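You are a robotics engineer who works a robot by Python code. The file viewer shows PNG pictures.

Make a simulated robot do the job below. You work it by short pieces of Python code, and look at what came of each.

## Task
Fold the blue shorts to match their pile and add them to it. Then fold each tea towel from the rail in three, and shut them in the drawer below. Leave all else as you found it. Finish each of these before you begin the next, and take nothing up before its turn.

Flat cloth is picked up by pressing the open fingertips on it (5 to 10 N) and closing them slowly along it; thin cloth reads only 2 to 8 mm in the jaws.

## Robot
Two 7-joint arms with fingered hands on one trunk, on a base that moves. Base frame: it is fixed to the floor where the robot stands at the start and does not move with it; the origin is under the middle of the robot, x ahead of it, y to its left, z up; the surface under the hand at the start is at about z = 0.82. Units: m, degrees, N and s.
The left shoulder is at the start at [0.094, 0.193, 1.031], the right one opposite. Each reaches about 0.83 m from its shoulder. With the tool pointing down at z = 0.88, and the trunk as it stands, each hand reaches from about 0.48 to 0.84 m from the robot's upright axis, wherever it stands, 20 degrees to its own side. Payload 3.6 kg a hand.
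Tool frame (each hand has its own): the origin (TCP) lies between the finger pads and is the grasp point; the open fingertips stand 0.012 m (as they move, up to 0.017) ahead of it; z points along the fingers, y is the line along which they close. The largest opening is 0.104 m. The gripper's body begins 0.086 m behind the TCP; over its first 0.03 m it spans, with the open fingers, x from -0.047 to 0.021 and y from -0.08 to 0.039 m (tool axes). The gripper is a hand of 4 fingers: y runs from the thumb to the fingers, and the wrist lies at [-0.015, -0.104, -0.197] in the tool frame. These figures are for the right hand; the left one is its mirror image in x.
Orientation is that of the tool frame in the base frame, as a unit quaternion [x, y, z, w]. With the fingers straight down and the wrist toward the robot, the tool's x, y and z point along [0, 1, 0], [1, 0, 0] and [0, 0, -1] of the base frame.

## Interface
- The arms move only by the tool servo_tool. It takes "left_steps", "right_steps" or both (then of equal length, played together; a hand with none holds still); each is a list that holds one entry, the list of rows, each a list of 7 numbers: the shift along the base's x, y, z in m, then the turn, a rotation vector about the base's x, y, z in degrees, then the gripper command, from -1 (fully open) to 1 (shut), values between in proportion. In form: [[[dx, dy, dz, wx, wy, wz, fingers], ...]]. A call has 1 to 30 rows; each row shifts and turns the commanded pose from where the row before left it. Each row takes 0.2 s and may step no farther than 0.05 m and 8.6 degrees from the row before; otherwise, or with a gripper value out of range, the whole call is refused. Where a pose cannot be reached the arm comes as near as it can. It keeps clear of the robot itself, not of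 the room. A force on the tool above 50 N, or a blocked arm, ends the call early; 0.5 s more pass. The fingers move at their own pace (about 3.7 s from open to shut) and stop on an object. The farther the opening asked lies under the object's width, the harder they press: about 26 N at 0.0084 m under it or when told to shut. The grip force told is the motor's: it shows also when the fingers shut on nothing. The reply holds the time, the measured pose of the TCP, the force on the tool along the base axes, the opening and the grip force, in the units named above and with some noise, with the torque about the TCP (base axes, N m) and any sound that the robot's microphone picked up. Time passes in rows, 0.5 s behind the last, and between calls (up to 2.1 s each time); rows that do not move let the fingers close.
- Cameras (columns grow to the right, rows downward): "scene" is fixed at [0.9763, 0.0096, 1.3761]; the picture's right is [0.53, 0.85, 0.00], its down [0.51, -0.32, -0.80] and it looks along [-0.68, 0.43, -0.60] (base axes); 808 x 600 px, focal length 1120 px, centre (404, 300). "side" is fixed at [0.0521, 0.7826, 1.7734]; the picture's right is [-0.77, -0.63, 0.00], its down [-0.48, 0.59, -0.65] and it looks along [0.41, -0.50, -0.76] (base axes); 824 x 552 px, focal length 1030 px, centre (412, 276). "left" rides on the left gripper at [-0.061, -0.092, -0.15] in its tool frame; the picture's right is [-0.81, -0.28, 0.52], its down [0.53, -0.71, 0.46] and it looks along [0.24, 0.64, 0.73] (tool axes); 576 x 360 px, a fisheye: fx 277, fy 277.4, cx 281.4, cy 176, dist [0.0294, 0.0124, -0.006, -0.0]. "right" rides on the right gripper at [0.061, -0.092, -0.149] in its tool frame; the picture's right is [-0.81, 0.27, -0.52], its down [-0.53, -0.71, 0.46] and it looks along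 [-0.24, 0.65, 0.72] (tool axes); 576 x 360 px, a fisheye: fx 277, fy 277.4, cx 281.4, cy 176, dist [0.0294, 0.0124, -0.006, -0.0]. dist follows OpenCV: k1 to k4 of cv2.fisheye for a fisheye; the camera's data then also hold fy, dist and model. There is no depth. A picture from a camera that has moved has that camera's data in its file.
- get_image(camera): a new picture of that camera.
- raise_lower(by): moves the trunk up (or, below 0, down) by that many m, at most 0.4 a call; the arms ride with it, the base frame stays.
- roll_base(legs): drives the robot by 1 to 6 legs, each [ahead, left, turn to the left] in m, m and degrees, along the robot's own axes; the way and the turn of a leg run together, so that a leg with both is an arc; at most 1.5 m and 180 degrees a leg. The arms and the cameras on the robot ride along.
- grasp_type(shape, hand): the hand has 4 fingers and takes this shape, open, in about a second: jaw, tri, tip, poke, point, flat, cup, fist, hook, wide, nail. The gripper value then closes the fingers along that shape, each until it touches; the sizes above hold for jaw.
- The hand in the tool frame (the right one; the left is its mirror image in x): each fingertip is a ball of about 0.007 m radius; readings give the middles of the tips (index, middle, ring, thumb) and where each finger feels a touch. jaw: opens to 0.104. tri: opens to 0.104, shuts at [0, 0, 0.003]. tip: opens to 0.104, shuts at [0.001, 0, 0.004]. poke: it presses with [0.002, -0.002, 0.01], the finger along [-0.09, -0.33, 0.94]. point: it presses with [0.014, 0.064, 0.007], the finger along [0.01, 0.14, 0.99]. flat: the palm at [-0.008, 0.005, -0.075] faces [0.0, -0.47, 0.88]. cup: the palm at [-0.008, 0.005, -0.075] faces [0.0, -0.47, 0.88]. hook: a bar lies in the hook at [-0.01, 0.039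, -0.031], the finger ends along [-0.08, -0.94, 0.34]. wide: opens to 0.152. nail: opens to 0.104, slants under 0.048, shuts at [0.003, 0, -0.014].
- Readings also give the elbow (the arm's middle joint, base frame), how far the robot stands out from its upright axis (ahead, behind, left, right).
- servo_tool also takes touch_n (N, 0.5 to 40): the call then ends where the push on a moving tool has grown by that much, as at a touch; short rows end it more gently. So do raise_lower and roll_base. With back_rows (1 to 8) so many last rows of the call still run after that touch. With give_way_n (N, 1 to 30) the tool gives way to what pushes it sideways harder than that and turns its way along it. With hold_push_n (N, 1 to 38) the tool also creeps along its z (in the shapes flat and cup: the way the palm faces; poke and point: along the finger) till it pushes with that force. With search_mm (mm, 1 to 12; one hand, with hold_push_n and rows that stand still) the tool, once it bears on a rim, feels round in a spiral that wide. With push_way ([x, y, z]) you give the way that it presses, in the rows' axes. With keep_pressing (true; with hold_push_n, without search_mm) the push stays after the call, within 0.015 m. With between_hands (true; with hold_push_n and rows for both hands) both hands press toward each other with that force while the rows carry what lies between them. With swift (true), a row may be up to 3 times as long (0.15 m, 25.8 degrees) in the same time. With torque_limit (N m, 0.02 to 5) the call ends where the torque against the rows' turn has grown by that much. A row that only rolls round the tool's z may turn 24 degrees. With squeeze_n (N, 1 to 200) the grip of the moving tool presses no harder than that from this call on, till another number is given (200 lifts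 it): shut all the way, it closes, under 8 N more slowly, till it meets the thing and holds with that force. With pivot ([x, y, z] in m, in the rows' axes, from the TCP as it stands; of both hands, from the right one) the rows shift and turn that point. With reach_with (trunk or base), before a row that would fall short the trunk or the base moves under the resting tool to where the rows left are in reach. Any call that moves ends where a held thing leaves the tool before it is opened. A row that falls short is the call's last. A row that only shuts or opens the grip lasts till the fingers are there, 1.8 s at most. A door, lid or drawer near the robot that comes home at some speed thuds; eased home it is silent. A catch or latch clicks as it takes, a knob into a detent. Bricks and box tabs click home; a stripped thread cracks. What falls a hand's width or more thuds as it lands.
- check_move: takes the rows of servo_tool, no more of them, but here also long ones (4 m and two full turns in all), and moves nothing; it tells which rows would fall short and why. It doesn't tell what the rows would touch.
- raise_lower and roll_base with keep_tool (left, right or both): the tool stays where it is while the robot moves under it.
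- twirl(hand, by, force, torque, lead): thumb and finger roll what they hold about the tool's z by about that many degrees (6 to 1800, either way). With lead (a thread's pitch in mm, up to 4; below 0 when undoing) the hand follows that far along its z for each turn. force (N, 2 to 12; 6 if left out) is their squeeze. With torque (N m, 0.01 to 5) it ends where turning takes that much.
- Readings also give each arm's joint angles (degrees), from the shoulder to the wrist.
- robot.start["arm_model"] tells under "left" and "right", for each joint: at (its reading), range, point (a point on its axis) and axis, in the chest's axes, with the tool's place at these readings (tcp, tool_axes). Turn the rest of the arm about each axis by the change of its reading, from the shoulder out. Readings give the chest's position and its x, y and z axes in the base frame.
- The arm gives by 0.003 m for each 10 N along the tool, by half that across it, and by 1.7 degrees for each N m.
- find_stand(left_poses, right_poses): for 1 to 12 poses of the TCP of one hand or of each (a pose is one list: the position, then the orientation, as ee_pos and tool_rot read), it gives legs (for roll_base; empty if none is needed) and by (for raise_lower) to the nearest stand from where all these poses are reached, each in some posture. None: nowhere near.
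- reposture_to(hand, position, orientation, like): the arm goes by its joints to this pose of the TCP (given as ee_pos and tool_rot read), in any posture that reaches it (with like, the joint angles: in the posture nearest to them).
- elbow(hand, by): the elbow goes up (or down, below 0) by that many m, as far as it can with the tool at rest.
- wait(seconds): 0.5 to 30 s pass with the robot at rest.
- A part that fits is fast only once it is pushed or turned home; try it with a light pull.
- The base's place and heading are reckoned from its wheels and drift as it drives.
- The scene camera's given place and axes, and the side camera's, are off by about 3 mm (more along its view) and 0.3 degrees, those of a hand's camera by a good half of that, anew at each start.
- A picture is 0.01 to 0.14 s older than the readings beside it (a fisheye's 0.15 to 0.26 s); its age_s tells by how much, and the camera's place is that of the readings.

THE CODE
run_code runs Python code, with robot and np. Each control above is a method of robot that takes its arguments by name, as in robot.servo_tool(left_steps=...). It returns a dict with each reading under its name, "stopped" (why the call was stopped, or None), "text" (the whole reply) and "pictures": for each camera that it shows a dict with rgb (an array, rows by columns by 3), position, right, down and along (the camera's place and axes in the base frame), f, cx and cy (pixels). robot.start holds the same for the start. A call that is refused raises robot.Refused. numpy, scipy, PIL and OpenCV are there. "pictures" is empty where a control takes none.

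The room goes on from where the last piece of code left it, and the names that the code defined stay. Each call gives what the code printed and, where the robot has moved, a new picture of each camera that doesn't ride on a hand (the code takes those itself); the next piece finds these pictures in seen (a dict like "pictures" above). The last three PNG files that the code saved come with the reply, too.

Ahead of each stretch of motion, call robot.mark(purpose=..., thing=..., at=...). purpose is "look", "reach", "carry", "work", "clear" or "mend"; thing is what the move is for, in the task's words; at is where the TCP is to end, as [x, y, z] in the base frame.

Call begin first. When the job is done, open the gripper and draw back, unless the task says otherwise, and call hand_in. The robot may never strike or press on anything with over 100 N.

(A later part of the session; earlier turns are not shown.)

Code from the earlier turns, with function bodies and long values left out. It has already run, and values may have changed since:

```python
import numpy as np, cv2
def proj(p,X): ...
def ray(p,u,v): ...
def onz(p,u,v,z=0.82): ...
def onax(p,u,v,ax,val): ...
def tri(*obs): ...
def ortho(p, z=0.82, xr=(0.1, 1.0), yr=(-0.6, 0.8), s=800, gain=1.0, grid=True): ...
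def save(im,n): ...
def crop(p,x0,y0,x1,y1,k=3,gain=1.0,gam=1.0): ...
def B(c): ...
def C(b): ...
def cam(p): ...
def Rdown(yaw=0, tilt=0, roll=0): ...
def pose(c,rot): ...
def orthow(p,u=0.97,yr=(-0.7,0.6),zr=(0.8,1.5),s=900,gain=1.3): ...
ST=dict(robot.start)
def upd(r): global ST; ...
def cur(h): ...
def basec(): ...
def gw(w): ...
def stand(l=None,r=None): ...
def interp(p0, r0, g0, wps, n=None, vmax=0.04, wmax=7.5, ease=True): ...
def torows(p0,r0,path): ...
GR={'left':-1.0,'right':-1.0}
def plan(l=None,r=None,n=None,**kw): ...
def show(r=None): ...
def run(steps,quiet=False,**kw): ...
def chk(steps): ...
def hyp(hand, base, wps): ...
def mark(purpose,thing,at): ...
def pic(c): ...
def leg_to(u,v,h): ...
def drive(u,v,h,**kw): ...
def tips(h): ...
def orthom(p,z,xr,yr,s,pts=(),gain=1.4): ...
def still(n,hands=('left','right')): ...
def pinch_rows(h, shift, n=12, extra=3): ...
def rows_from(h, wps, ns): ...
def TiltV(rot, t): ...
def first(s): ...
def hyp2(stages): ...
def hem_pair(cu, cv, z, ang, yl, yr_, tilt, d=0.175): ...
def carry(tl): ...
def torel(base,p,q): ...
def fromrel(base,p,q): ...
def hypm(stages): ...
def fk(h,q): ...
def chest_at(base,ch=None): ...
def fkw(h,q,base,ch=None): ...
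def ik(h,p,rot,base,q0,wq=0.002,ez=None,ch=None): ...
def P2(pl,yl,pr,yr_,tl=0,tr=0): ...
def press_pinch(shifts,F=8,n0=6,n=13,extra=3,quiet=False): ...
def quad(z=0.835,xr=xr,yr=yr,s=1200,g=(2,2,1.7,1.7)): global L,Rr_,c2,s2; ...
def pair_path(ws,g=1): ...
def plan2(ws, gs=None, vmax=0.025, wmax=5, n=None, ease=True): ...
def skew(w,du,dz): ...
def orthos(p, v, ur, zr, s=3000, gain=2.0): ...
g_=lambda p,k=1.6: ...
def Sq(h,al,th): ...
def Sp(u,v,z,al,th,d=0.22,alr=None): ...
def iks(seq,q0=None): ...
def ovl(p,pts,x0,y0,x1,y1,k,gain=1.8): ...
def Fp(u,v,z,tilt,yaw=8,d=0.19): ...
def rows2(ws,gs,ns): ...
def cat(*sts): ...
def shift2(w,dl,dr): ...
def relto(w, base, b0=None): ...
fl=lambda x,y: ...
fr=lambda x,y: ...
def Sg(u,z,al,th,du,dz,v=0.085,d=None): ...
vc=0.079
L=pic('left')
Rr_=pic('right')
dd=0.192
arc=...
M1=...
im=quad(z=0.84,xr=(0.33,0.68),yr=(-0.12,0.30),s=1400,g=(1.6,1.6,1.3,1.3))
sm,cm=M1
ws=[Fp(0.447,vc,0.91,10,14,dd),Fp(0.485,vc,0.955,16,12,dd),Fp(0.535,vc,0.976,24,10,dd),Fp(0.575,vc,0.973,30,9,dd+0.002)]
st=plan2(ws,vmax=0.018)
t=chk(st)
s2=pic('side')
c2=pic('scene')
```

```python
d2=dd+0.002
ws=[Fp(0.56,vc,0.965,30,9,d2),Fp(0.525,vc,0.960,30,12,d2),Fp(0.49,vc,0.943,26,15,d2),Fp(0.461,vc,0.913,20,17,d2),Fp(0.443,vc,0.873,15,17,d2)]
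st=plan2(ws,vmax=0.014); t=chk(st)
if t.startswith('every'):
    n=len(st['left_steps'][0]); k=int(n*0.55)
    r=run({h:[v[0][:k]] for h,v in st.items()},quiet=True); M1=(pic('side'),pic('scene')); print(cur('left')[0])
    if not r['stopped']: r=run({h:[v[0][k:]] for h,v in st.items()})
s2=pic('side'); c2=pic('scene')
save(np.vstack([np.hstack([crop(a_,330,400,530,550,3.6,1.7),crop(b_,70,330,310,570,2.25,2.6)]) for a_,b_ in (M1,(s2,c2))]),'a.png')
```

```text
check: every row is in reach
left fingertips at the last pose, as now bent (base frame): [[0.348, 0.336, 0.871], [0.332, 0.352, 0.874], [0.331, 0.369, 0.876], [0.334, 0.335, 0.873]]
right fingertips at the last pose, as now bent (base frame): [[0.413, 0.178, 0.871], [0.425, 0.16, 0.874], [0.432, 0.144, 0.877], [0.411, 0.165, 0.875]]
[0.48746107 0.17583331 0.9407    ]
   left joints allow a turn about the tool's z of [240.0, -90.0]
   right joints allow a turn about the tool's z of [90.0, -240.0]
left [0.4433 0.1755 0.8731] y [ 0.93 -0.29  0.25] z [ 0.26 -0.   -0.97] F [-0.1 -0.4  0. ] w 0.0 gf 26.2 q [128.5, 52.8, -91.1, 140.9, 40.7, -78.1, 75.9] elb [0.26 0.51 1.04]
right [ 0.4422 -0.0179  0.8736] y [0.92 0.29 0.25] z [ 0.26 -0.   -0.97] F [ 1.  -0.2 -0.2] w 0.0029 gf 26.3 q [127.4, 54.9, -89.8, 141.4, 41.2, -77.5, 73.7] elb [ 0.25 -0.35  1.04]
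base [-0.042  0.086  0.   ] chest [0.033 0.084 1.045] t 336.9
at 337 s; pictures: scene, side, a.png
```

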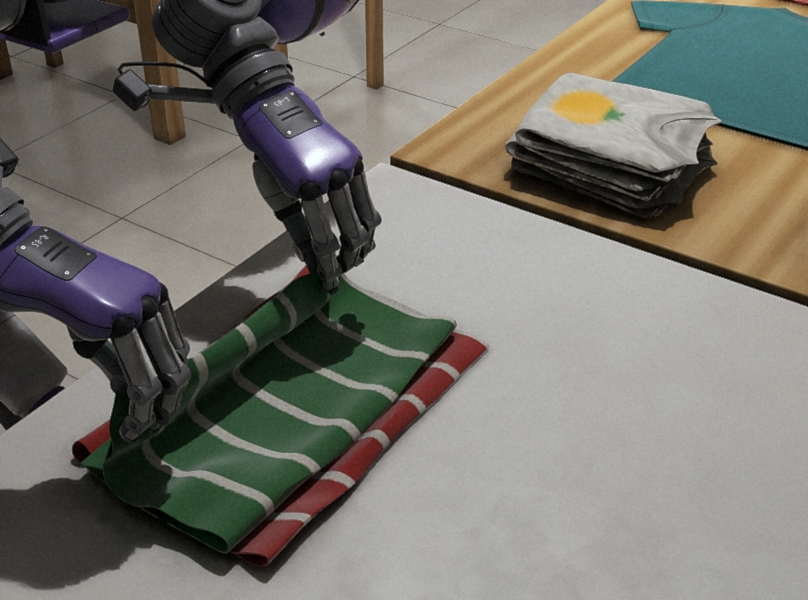

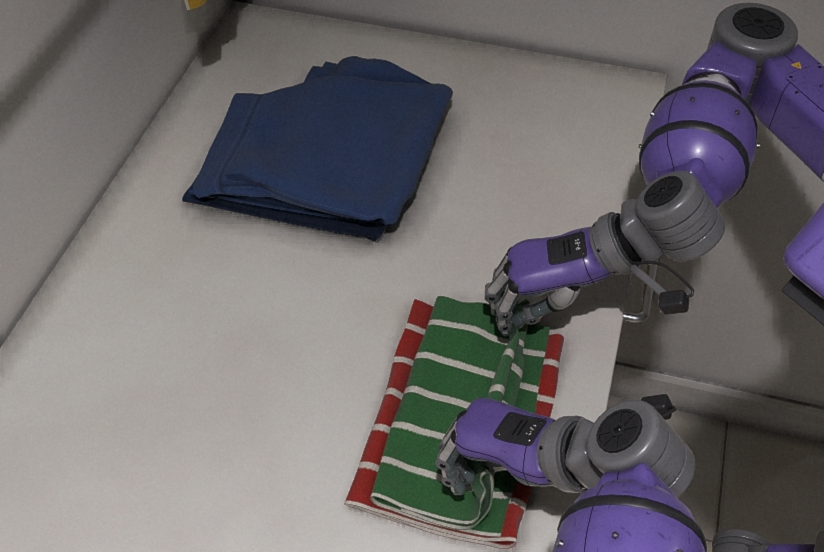

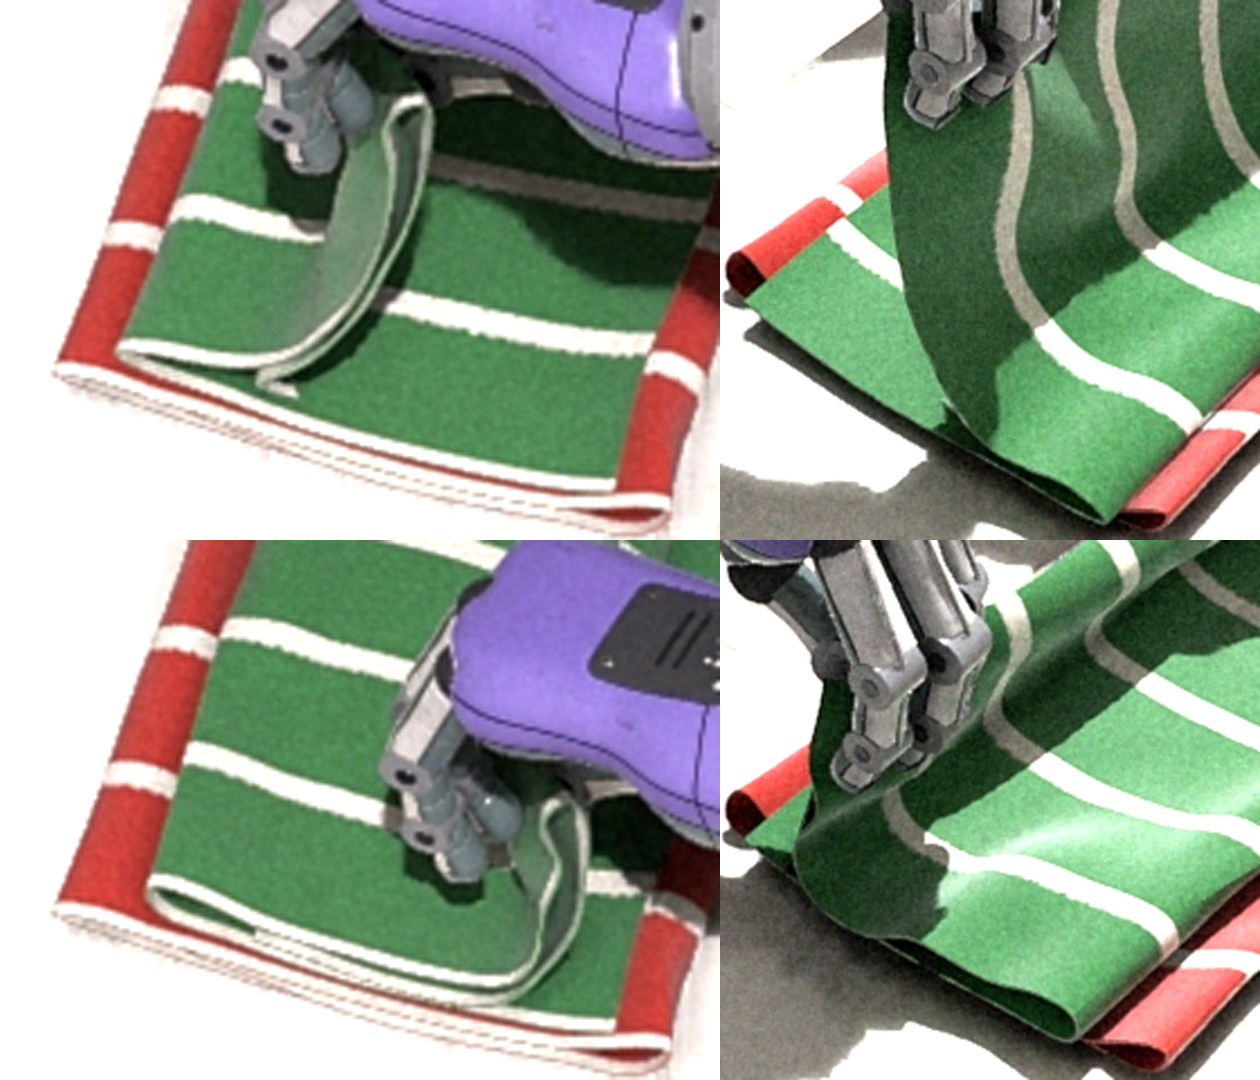

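```python
mark('clear','green tea towel',Fp(0.43,vc,0.93,8)[0])
st=rows2([Fp(0.440,vc,0.875,15,17,d2),Fp(0.428,vc,0.893,10,16,d2),Fp(0.43,vc,0.935,5,13,d2+0.006)],[gw(0.024),gw(0.03),gw(0.035)],[5,3,3]); t=chk(st)
if t.startswith('every'): r=run(st)
im=quad(z=0.84,xr=(0.33,0.68),yr=(-0.12,0.30),s=1400,g=(1.6,1.6,1.3,1.3)); save(im,'q.png')
save(np.hstack([crop(s2,330,400,530,550,3.6,1.7),crop(c2,50,330,290,570,2.25,2.6)]),'a.png')
```

```text
check: every row is in reach
left fingertips at the last pose, as now bent (base frame): [[0.334, 0.334, 0.931], [0.318, 0.349, 0.936], [0.316, 0.366, 0.936], [0.321, 0.333, 0.935]]
right fingertips at the last pose, as now bent (base frame): [[0.404, 0.17, 0.932], [0.415, 0.152, 0.932], [0.421, 0.135, 0.936], [0.402, 0.157, 0.936]]
   left joints allow a turn about the tool's z of [230.0, -120.0]
   right joints allow a turn about the tool's z of [120.0, -230.0]
left [0.4295 0.1787 0.9352] y [ 0.97 -0.23  0.09] z [ 0.09  0.   -1.  ] F [-0.1 -0.3 -0.5] w 0.0346 gf 0.0 q [138.6, 50.8, -83.1, 134.6, 67.2, -83.5, 71.5] elb [0.26 0.5  1.08]
right [ 0.4296 -0.021   0.9347] y [0.97 0.22 0.08] z [ 0.09  0.01 -1.  ] F [ 0.9  0.4 -0.3] w 0.0346 gf 0.0 q [138.0, 52.8, -82.5, 135.0, 67.3, -83.1, 70.7] elb [ 0.26 -0.34  1.08]
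base [-0.042  0.086  0.   ] chest [0.033 0.084 1.045] t 339.6
at 340 s; pictures: scene, side, q.png, a.png
```

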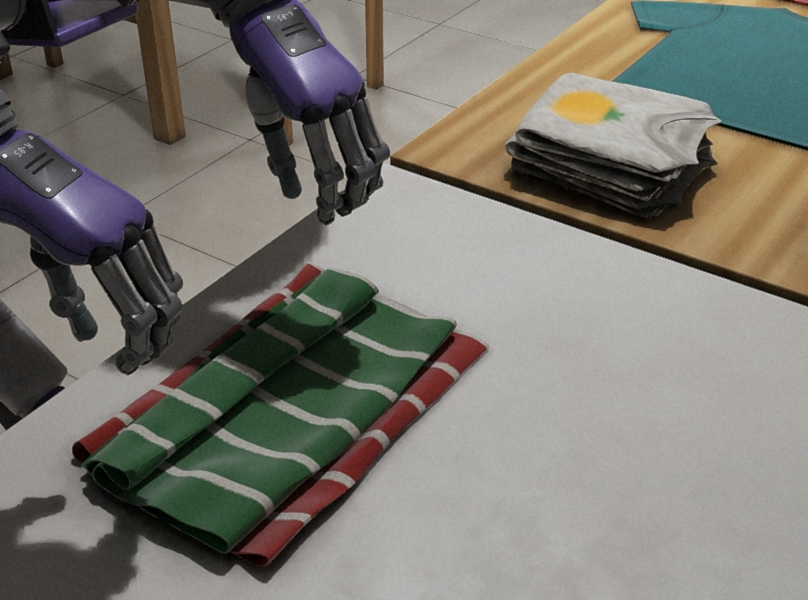

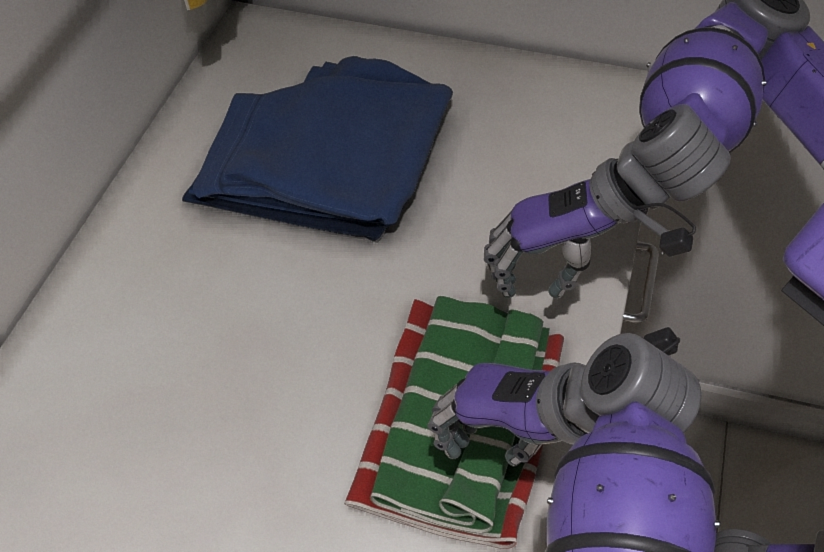

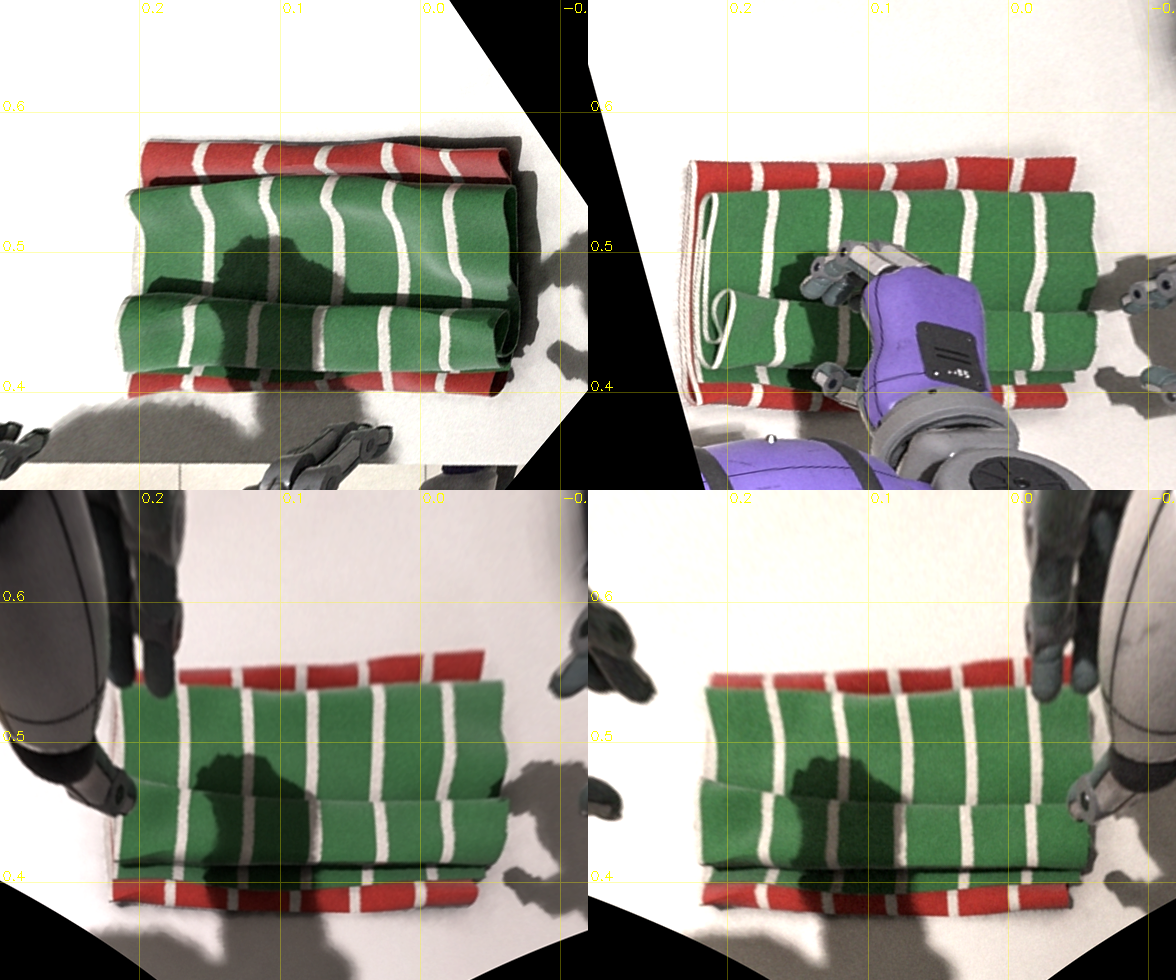

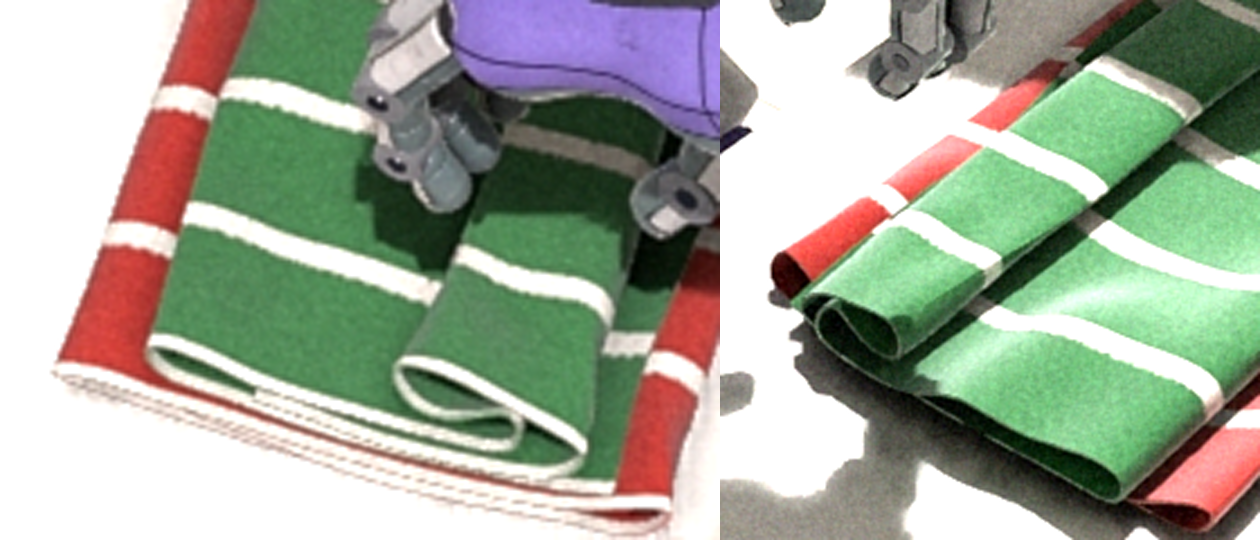

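```python
print('left loop end',tri((s2,440,502),(c2,378,291)))
print('left bend',tri((s2,492,526),(c2,327,268)))
print('right loop end',tri((s2,506,311),(c2,129,484)))
print('right bend',tri((s2,543,320),(c2,88,463)))
print('left hinge',tri((s2,371,497),(c2,456,323)),'right hinge',tri((s2,436,297),(c2,227,551)))
save(np.hstack([crop(s2,400,280,570,380,4,1.9),crop(c2,280,245,500,375,3.08,2.0)[:400]]),'a.png')
save(np.hstack([crop(L,230,110,576,360,2,1.5),crop(Rr_,0,110,346,360,2,1.5)]),'b.png')
```

```text
left loop end (array([0.4721, 0.2029, 0.8452]), [[-0.1, 0.0], [-0.2, 0.1]])
left bend (array([0.4155, 0.2115, 0.8404]), [[1.1, -0.4], [1.2, 0.3]])
right loop end (array([ 0.4585, -0.0593,  0.8412]), [[1.2, -0.6], [2.3, 0.7]])
right bend (array([ 0.4163, -0.059 ,  0.8375]), [[-0.3, 0.1], [-0.7, -0.1]])
left hinge (array([0.5414, 0.2114, 0.8371]), [[0.4, -0.1], [0.4, 0.1]]) right hinge (array([ 0.5441, -0.0626,  0.8347]), [[0.5, -0.2], [0.8, 0.3]])
at 340 s; pictures: a.png, b.png
```

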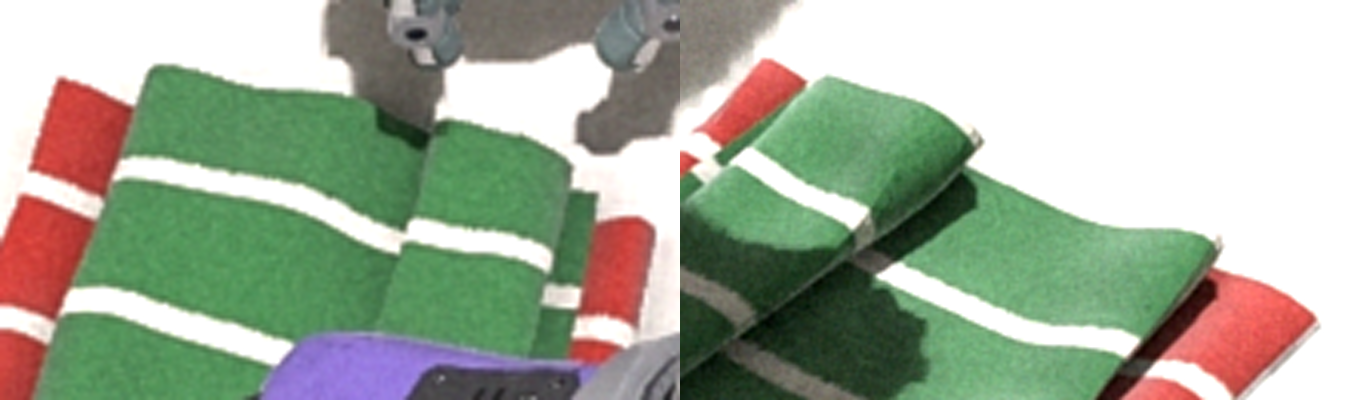

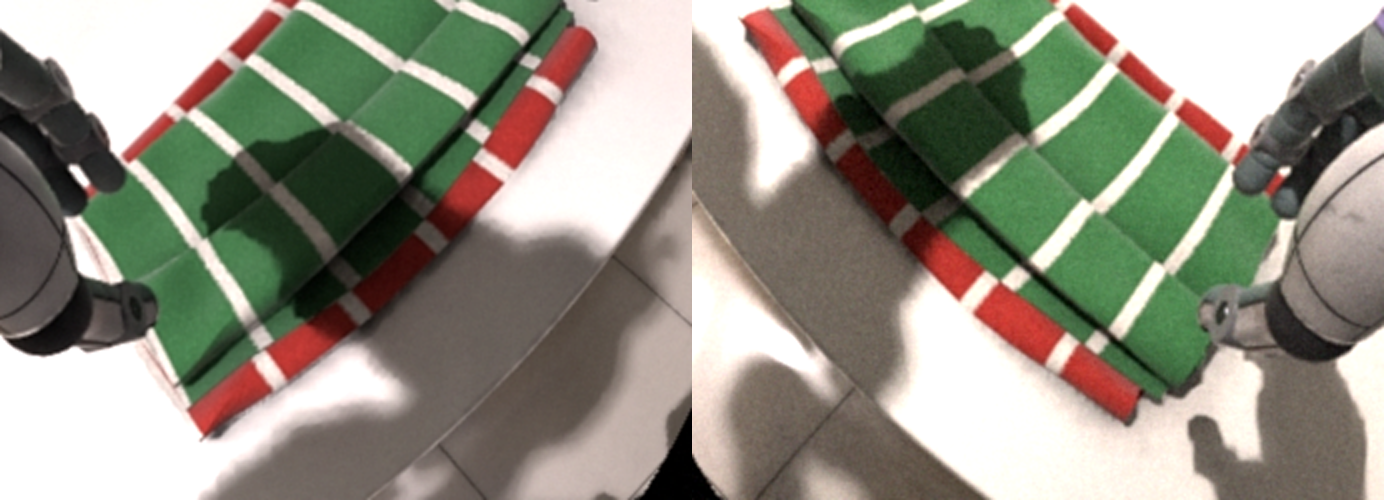

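```python
vc=0.076
pp=shift2(Fp(0.462,vc,0.849,-8,8,0.19),(0.004,0,0),(-0.002,0,0))
mark('mend','green tea towel',pp[0])
st=plan2([shift2(pp,(0.002,0,0.028),(0.002,0,0.028)),pp],gs=[gw(0.03),gw(0.03)],vmax=0.013); t=chk(st)
if t.startswith('every'): r=run(st)
L=pic('left'); Rr_=pic('right'); s2=pic('side'); c2=pic('scene')
save(np.hstack([crop(L,200,110,420,330,3,1.8),crop(Rr_,150,110,370,330,3,1.8)]),'a.png')
save(np.hstack([crop(s2,370,440,530,550,4.5,1.7)[:495],crop(c2,70,400,250,565,3,2.6)]),'b.png'); print(tips('left').round(3),tips('right').round(3))
```

```text
check: every row is in reach
left fingertips at the last pose, as now bent (base frame): [[0.38, 0.347, 0.842], [0.377, 0.364, 0.841], [0.372, 0.38, 0.845], [0.332, 0.339, 0.85]]
right fingertips at the last pose, as now bent (base frame): [[0.446, 0.188, 0.842], [0.455, 0.174, 0.842], [0.464, 0.159, 0.845], [0.407, 0.157, 0.85]]
   left joints allow a turn about the tool's z of [210.0, -140.0]
   right joints allow a turn about the tool's z of [140.0, -210.0]
left [0.4662 0.1718 0.8489] y [ 0.98 -0.14 -0.14] z [-0.14  0.   -0.99] F [ 0.1  0.1 -0.2] w 0.0305 gf 0.1 q [130.1, 44.1, -89.3, 119.6, 67.2, -79.9, 70.1] elb [0.29 0.47 1.05]
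right [ 0.4606 -0.0192  0.8496] y [ 0.98  0.14 -0.13] z [-0.13 -0.01 -0.99] F [0.4 0.5 0. ] w 0.031 gf 0.0 q [130.3, 47.2, -89.3, 121.8, 67.3, -79.4, 68.8] elb [ 0.28 -0.32  1.05]
base [-0.042  0.086  0.   ] chest [0.033 0.084 1.044] t 342.3
[[0.486 0.163 0.842]
 [0.488 0.18  0.842]
 [0.492 0.196 0.845]
 [0.444 0.175 0.849]] [[ 0.48  -0.009  0.843]
 [ 0.484 -0.027  0.842]
 [ 0.487 -0.043  0.846]
 [ 0.438 -0.023  0.85 ]]
at 342 s; pictures: scene, side, a.png, b.png
```

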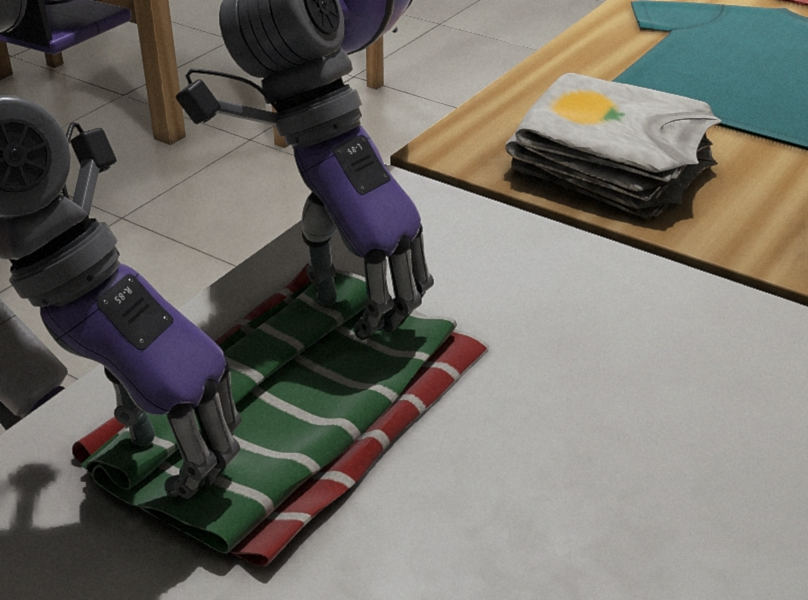

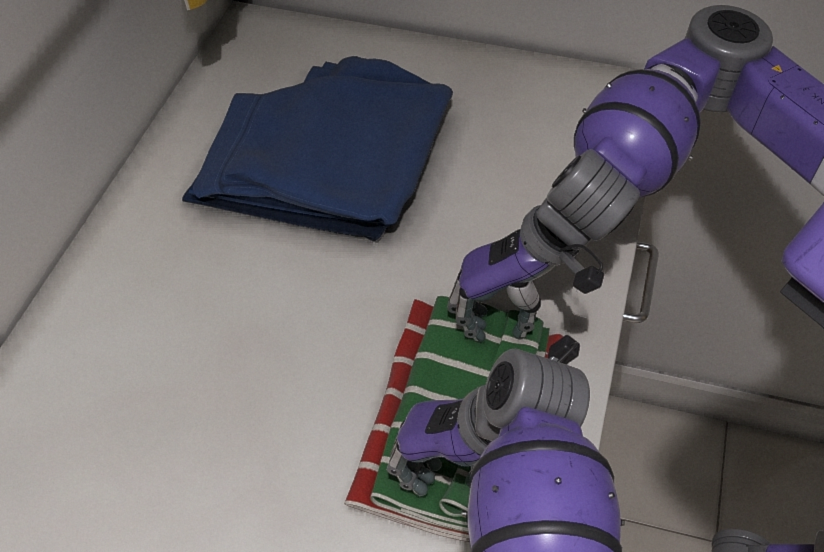

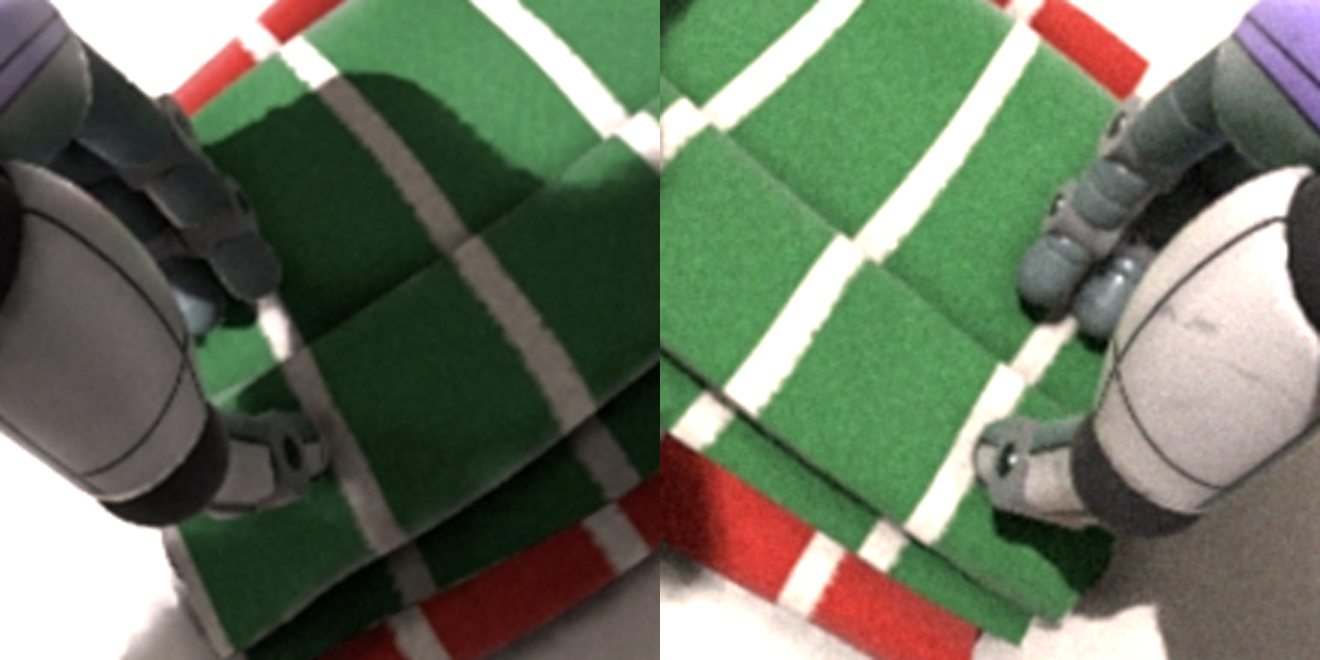

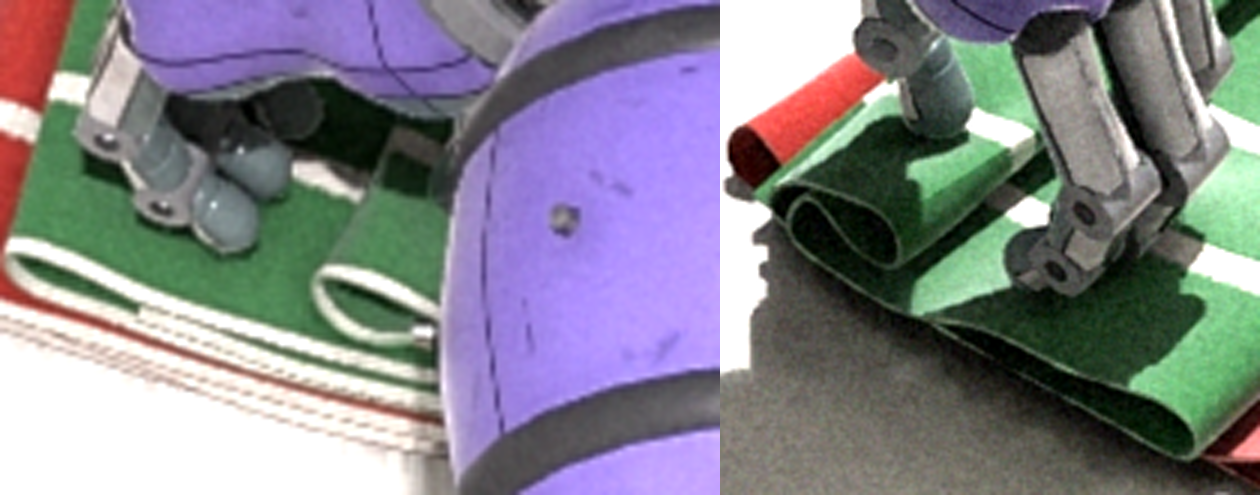

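```python
p1=shift2(Fp(0.460,vc,0.846,-3,8,0.19),(0.004,0,0),(-0.002,0,0))
p2=shift2(Fp(0.453,vc,0.845,-3,8,0.19),(0.004,0,0),(-0.002,0,0))
st=rows2([p1,p2,p2],[gw(0.024),1,1],[2,6,3]); r=run(st)
st=plan2([Fp(0.46,vc,0.875,0,8,0.19),Fp(0.475,vc,0.90,5,9,0.19)],vmax=0.014); r=run(st)
L=pic('left'); Rr_=pic('right'); s2=pic('side'); c2=pic('scene')
save(np.hstack([crop(L,200,110,420,330,3,1.8),crop(Rr_,150,110,370,330,3,1.8)]),'a.png')
save(np.hstack([crop(s2,350,420,550,550,3.8,1.7)[:494],crop(c2,60,340,300,570,2.15,2.6)[:494]]),'b.png')
```

```text
STOPPED: stopped in row 4 (right hand): the held thing left the tool; the commanded pose is now the measured one
   left joints allow a turn about the tool's z of [220.0, -140.0]
   right joints allow a turn about the tool's z of [140.0, -220.0]
   stopped in row 4 (right hand) the held thing left the tool; the commanded pose is now the measured one
left [0.4617 0.1712 0.8457] y [ 0.99 -0.14 -0.06] z [-0.06 -0.   -1.  ] F [-0.2 -0.  -0.1] w 0.0202 gf 5.3 q [129.9, 45.4, -91.1, 124.5, 60.7, -79.1, 74.7] elb [0.29 0.48 1.05]
right [ 0.4558 -0.0188  0.8457] y [ 0.99  0.14 -0.06] z [-0.06 -0.   -1.  ] F [0.4 0.4 0.4] w 0.0161 gf 0.0 q [129.1, 48.5, -90.1, 126.4, 60.8, -79.2, 73.0] elb [ 0.28 -0.32  1.05]
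base [-0.042  0.086  0.   ] chest [0.033 0.084 1.045] t 343.4
   left joints allow a turn about the tool's z of [220.0, -110.0]
   right joints allow a turn about the tool's z of [140.0, -220.0]
left [0.4748 0.1705 0.9004] y [ 0.98 -0.16  0.08] z [ 0.08 -0.   -1.  ] F [-0.3  0.  -0.1] w 0.0 gf 2.9 q [133.8, 46.2, -87.1, 126.7, 59.1, -81.2, 73.6] elb [0.28 0.48 1.07]
right [ 0.4749 -0.019   0.9002] y [0.98 0.16 0.08] z [ 0.08  0.   -1.  ] F [ 1.   0.4 -0.5] w 0.0 gf 2.8 q [132.8, 49.2, -86.0, 127.3, 59.4, -80.5, 71.2] elb [ 0.27 -0.33  1.06]
base [-0.042  0.086  0.   ] chest [0.033 0.084 1.045] t 345.5
at 347 s; pictures: scene, side, a.png, b.png
```

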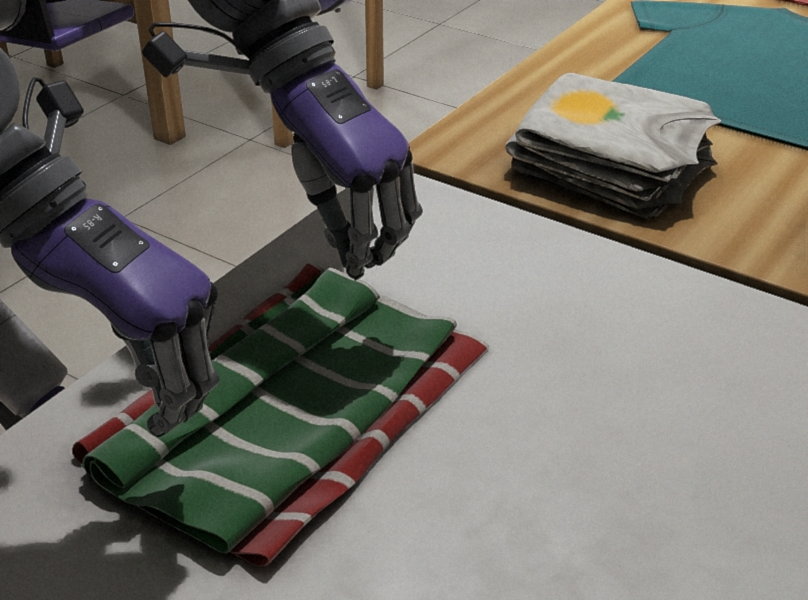

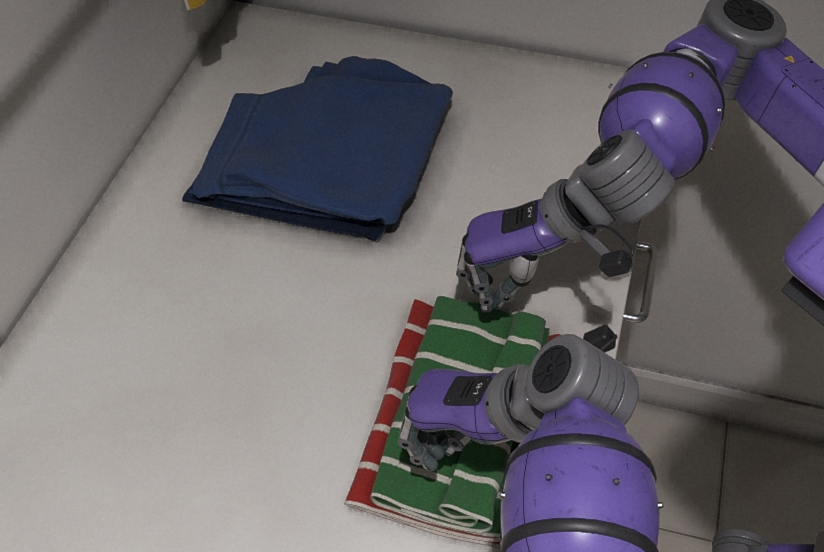

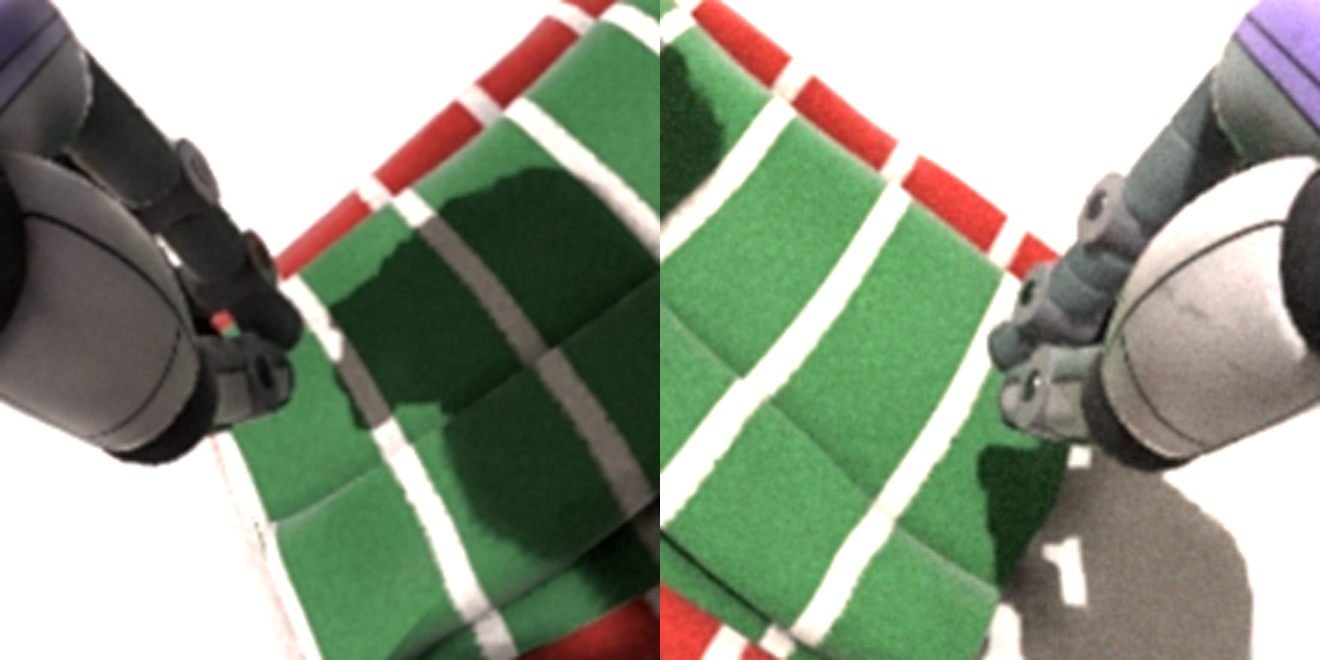

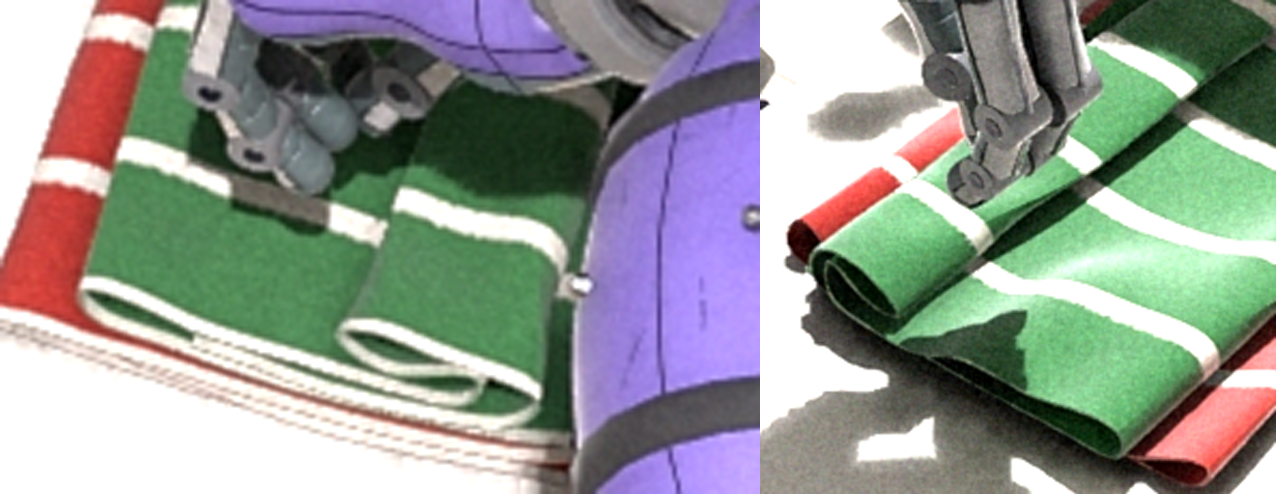

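```python
pp=shift2(Fp(0.458,vc,0.846,-5,8,0.19),(0.005,0,0),(-0.006,0,0))
mark('mend','green tea towel',pp[0])
st=rows2([shift2(pp,(0.004,0,0.028),(0.004,0,0.028)),pp],[gw(0.032),gw(0.032)],[6,4]); r=run(st,quiet=True)
def shut(hands=('left','right'),n=5,extra=2,**kw):
    return run({h+'_steps':[[[0,0,0,0,0,0,float(GR[h]+(1-GR[h])*min(1,(i+1)/n))] for i in range(n+extra)]] for h in hands},**kw)
if not r['stopped']: r=shut()
L=pic('left'); Rr_=pic('right'); s2=pic('side'); c2=pic('scene')
save(np.hstack([crop(L,200,110,420,330,3,1.8),crop(Rr_,150,110,370,330,3,1.8)]),'a.png')
save(np.hstack([crop(s2,370,440,530,550,4.5,1.7)[:495],crop(c2,70,400,250,565,3,2.6)]),'b.png')
```

```text
STOPPED: stopped in row 3 (right hand): the held thing left the tool; the commanded pose is now the measured one
   left_mean force [-0.33, 0.45, -0.56]
   right_mean force [0.49, 0.63, 0.06]
   left joints allow a turn about the tool's z of [220.0, -140.0]
   right joints allow a turn about the tool's z of [140.0, -220.0]
   stopped in row 3 (right hand) the held thing left the tool; the commanded pose is now the measured one
left [0.4634 0.1712 0.8459] y [ 0.99 -0.13 -0.08] z [-0.08  0.   -1.  ] F [-0.1  0.6 -0.6] w 0.0158 gf 8.7 q [129.8, 44.8, -90.7, 122.9, 62.5, -79.5, 73.4] elb [0.29 0.47 1.05]
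right [ 0.4518 -0.0189  0.8455] y [ 0.99  0.14 -0.08] z [-0.09  0.   -1.  ] F [ 0.8  0.3 -0.5] w 0.0127 gf 0.1 q [128.5, 48.5, -89.0, 126.0, 62.6, -79.8, 72.2] elb [ 0.28 -0.32  1.04]
base [-0.042  0.086  0.   ] chest [0.033 0.084 1.045] t 351.1
at 352 s; pictures: scene, side, a.png, b.png
```

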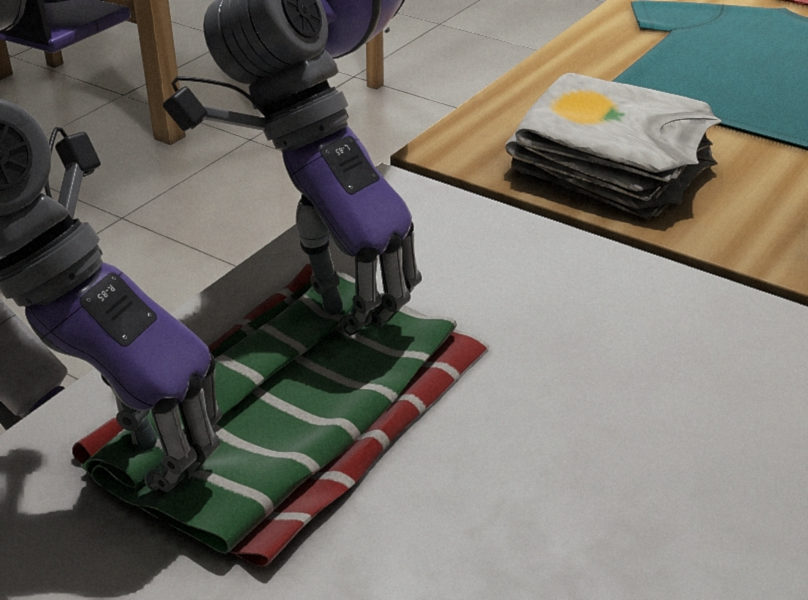

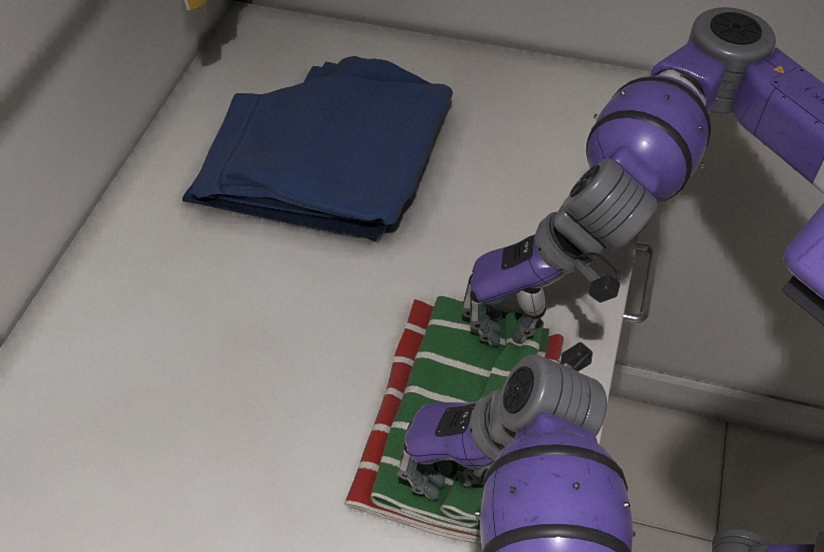

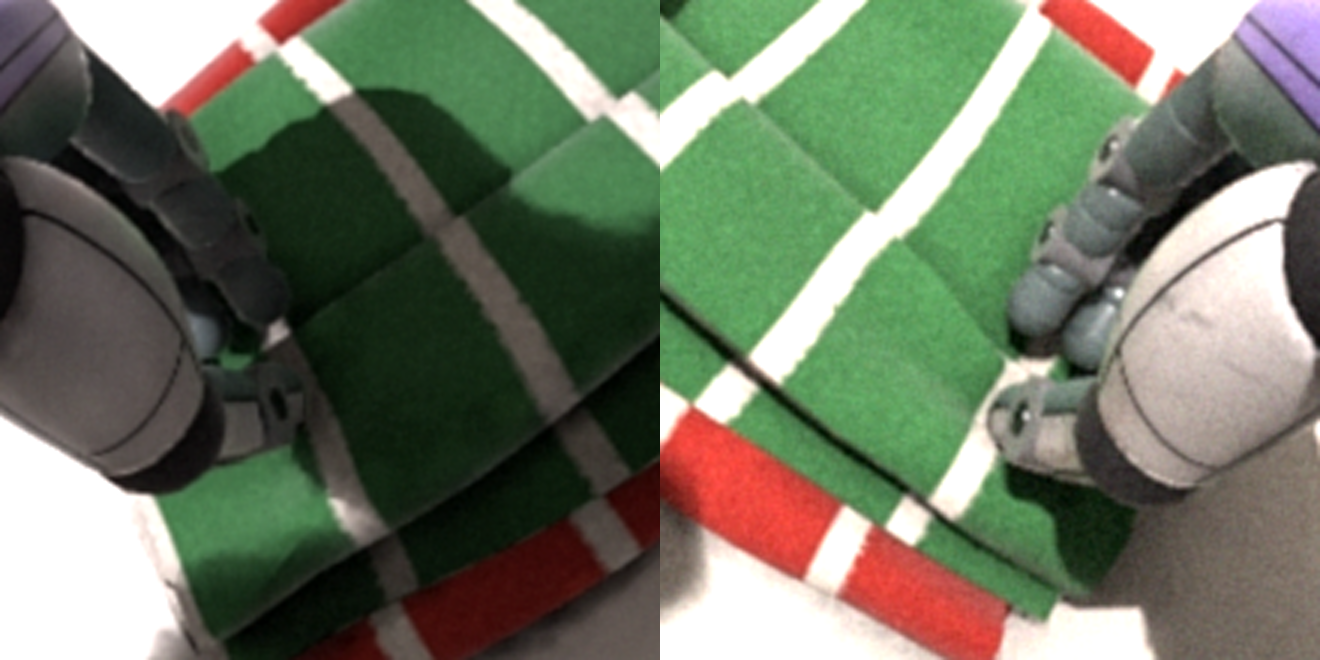

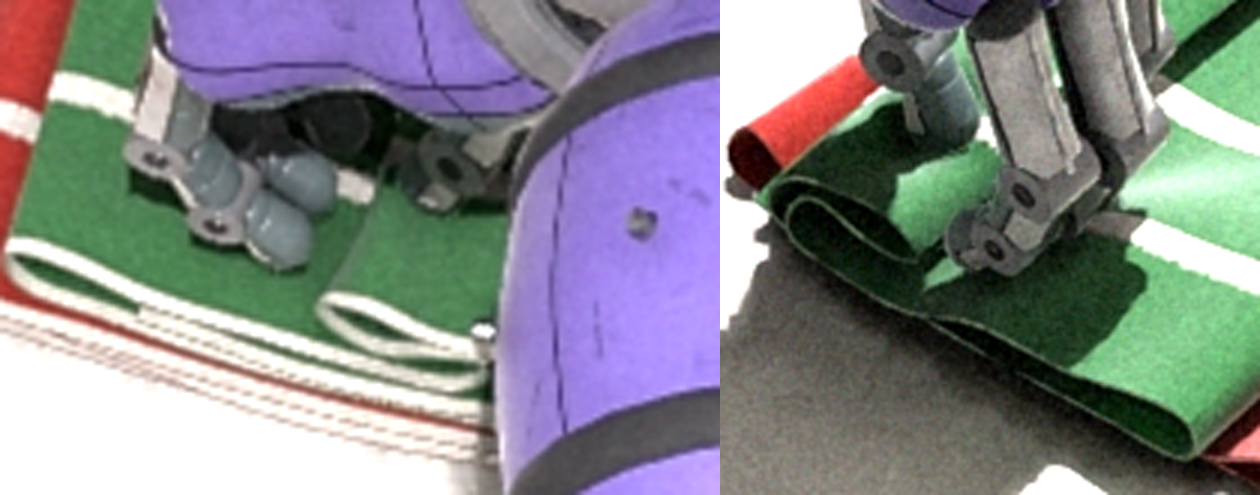

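```python
GR['left']=gw(0.016); GR['right']=gw(0.014)
p1=shift2(Fp(0.449,vc,0.8455,-12,8,0.19),(0.004,0,0),(-0.006,0,0))
p2=shift2(p1,(-0.001,0,-0.002),(-0.001,0,-0.002))
r=run(rows2([p1,p2],[gw(0.034),gw(0.034)],[4,2]))
p3=shift2(p2,(-0.010,0,-0.001),(-0.010,0,-0.001))
def close_to(w,n,tries=4):
    for i in range(tries):
        r=run(rows2([w,w],[1,1],[n,3]),quiet=True)
        print(i,r['stopped'],[(ST[h+'_gripper_width'],ST[h+'_grip_force']) for h in('left','right')])
        if not r['stopped']: break
        for h in('left','right'): GR[h]=gw(max(0,ST[h+'_gripper_width']-0.003))
        n=max(2,int(max(ST[h+'_gripper_width'] for h in('left','right'))/0.005))
    show(r); return r
r=close_to(p3,8)
L=pic('left'); Rr_=pic('right'); s2=pic('side'); c2=pic('scene')
save(np.hstack([crop(L,200,110,420,330,3,1.8),crop(Rr_,150,110,370,330,3,1.8)]),'a.png')
save(np.hstack([crop(s2,370,440,530,550,4.5,1.7)[:495],crop(c2,70,400,250,565,3,2.6)]),'b.png')
```

```text
left joints allow a turn about the tool's z of [200.0, -140.0]
   right joints allow a turn about the tool's z of [140.0, -210.0]
left [0.4521 0.1711 0.8434] y [ 0.97 -0.14 -0.21] z [-0.21  0.   -0.98] F [-0.4  0.4 -0.5] w 0.0319 gf 0.0 q [129.7, 43.9, -89.4, 119.2, 71.0, -80.6, 69.3] elb [0.29 0.47 1.05]
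right [ 0.4423 -0.0187  0.8437] y [ 0.97  0.14 -0.2 ] z [-0.2  -0.   -0.98] F [0.6 0.6 0. ] w 0.0336 gf 0.0 q [128.6, 47.3, -88.0, 122.4, 70.5, -81.3, 68.9] elb [ 0.28 -0.32  1.04]
base [-0.042  0.086  0.   ] chest [0.033 0.084 1.045] t 353.5
0 None [(0.0029, 25.7), (0.0014, 26.4)]
   left_mean force [-0.13, -0.01, -0.49]
   right_mean force [-0.07, 1.3, 0.63]
   left joints allow a turn about the tool's z of [210.0, -140.0]
   right joints allow a turn about the tool's z of [140.0, -210.0]
left [0.4425 0.1711 0.8421] y [ 0.97 -0.14 -0.2 ] z [-0.2  -0.   -0.98] F [ 0.1  0.4 -0.4] w 0.0029 gf 25.7 q [129.4, 44.8, -89.3, 121.9, 70.2, -81.1, 71.6] elb [0.29 0.47 1.05]
right [ 0.4311 -0.0191  0.8423] y [ 0.97  0.14 -0.21] z [-0.21 -0.   -0.98] F [ 0.9 -0.1  0.1] w 0.0014 gf 26.4 q [128.4, 48.0, -87.8, 124.7, 70.5, -82.0, 70.4] elb [ 0.28 -0.32  1.04]
base [-0.042  0.086  0.   ] chest [0.033 0.084 1.045] t 356.1
at 357 s; pictures: scene, side, a.png, b.png
```

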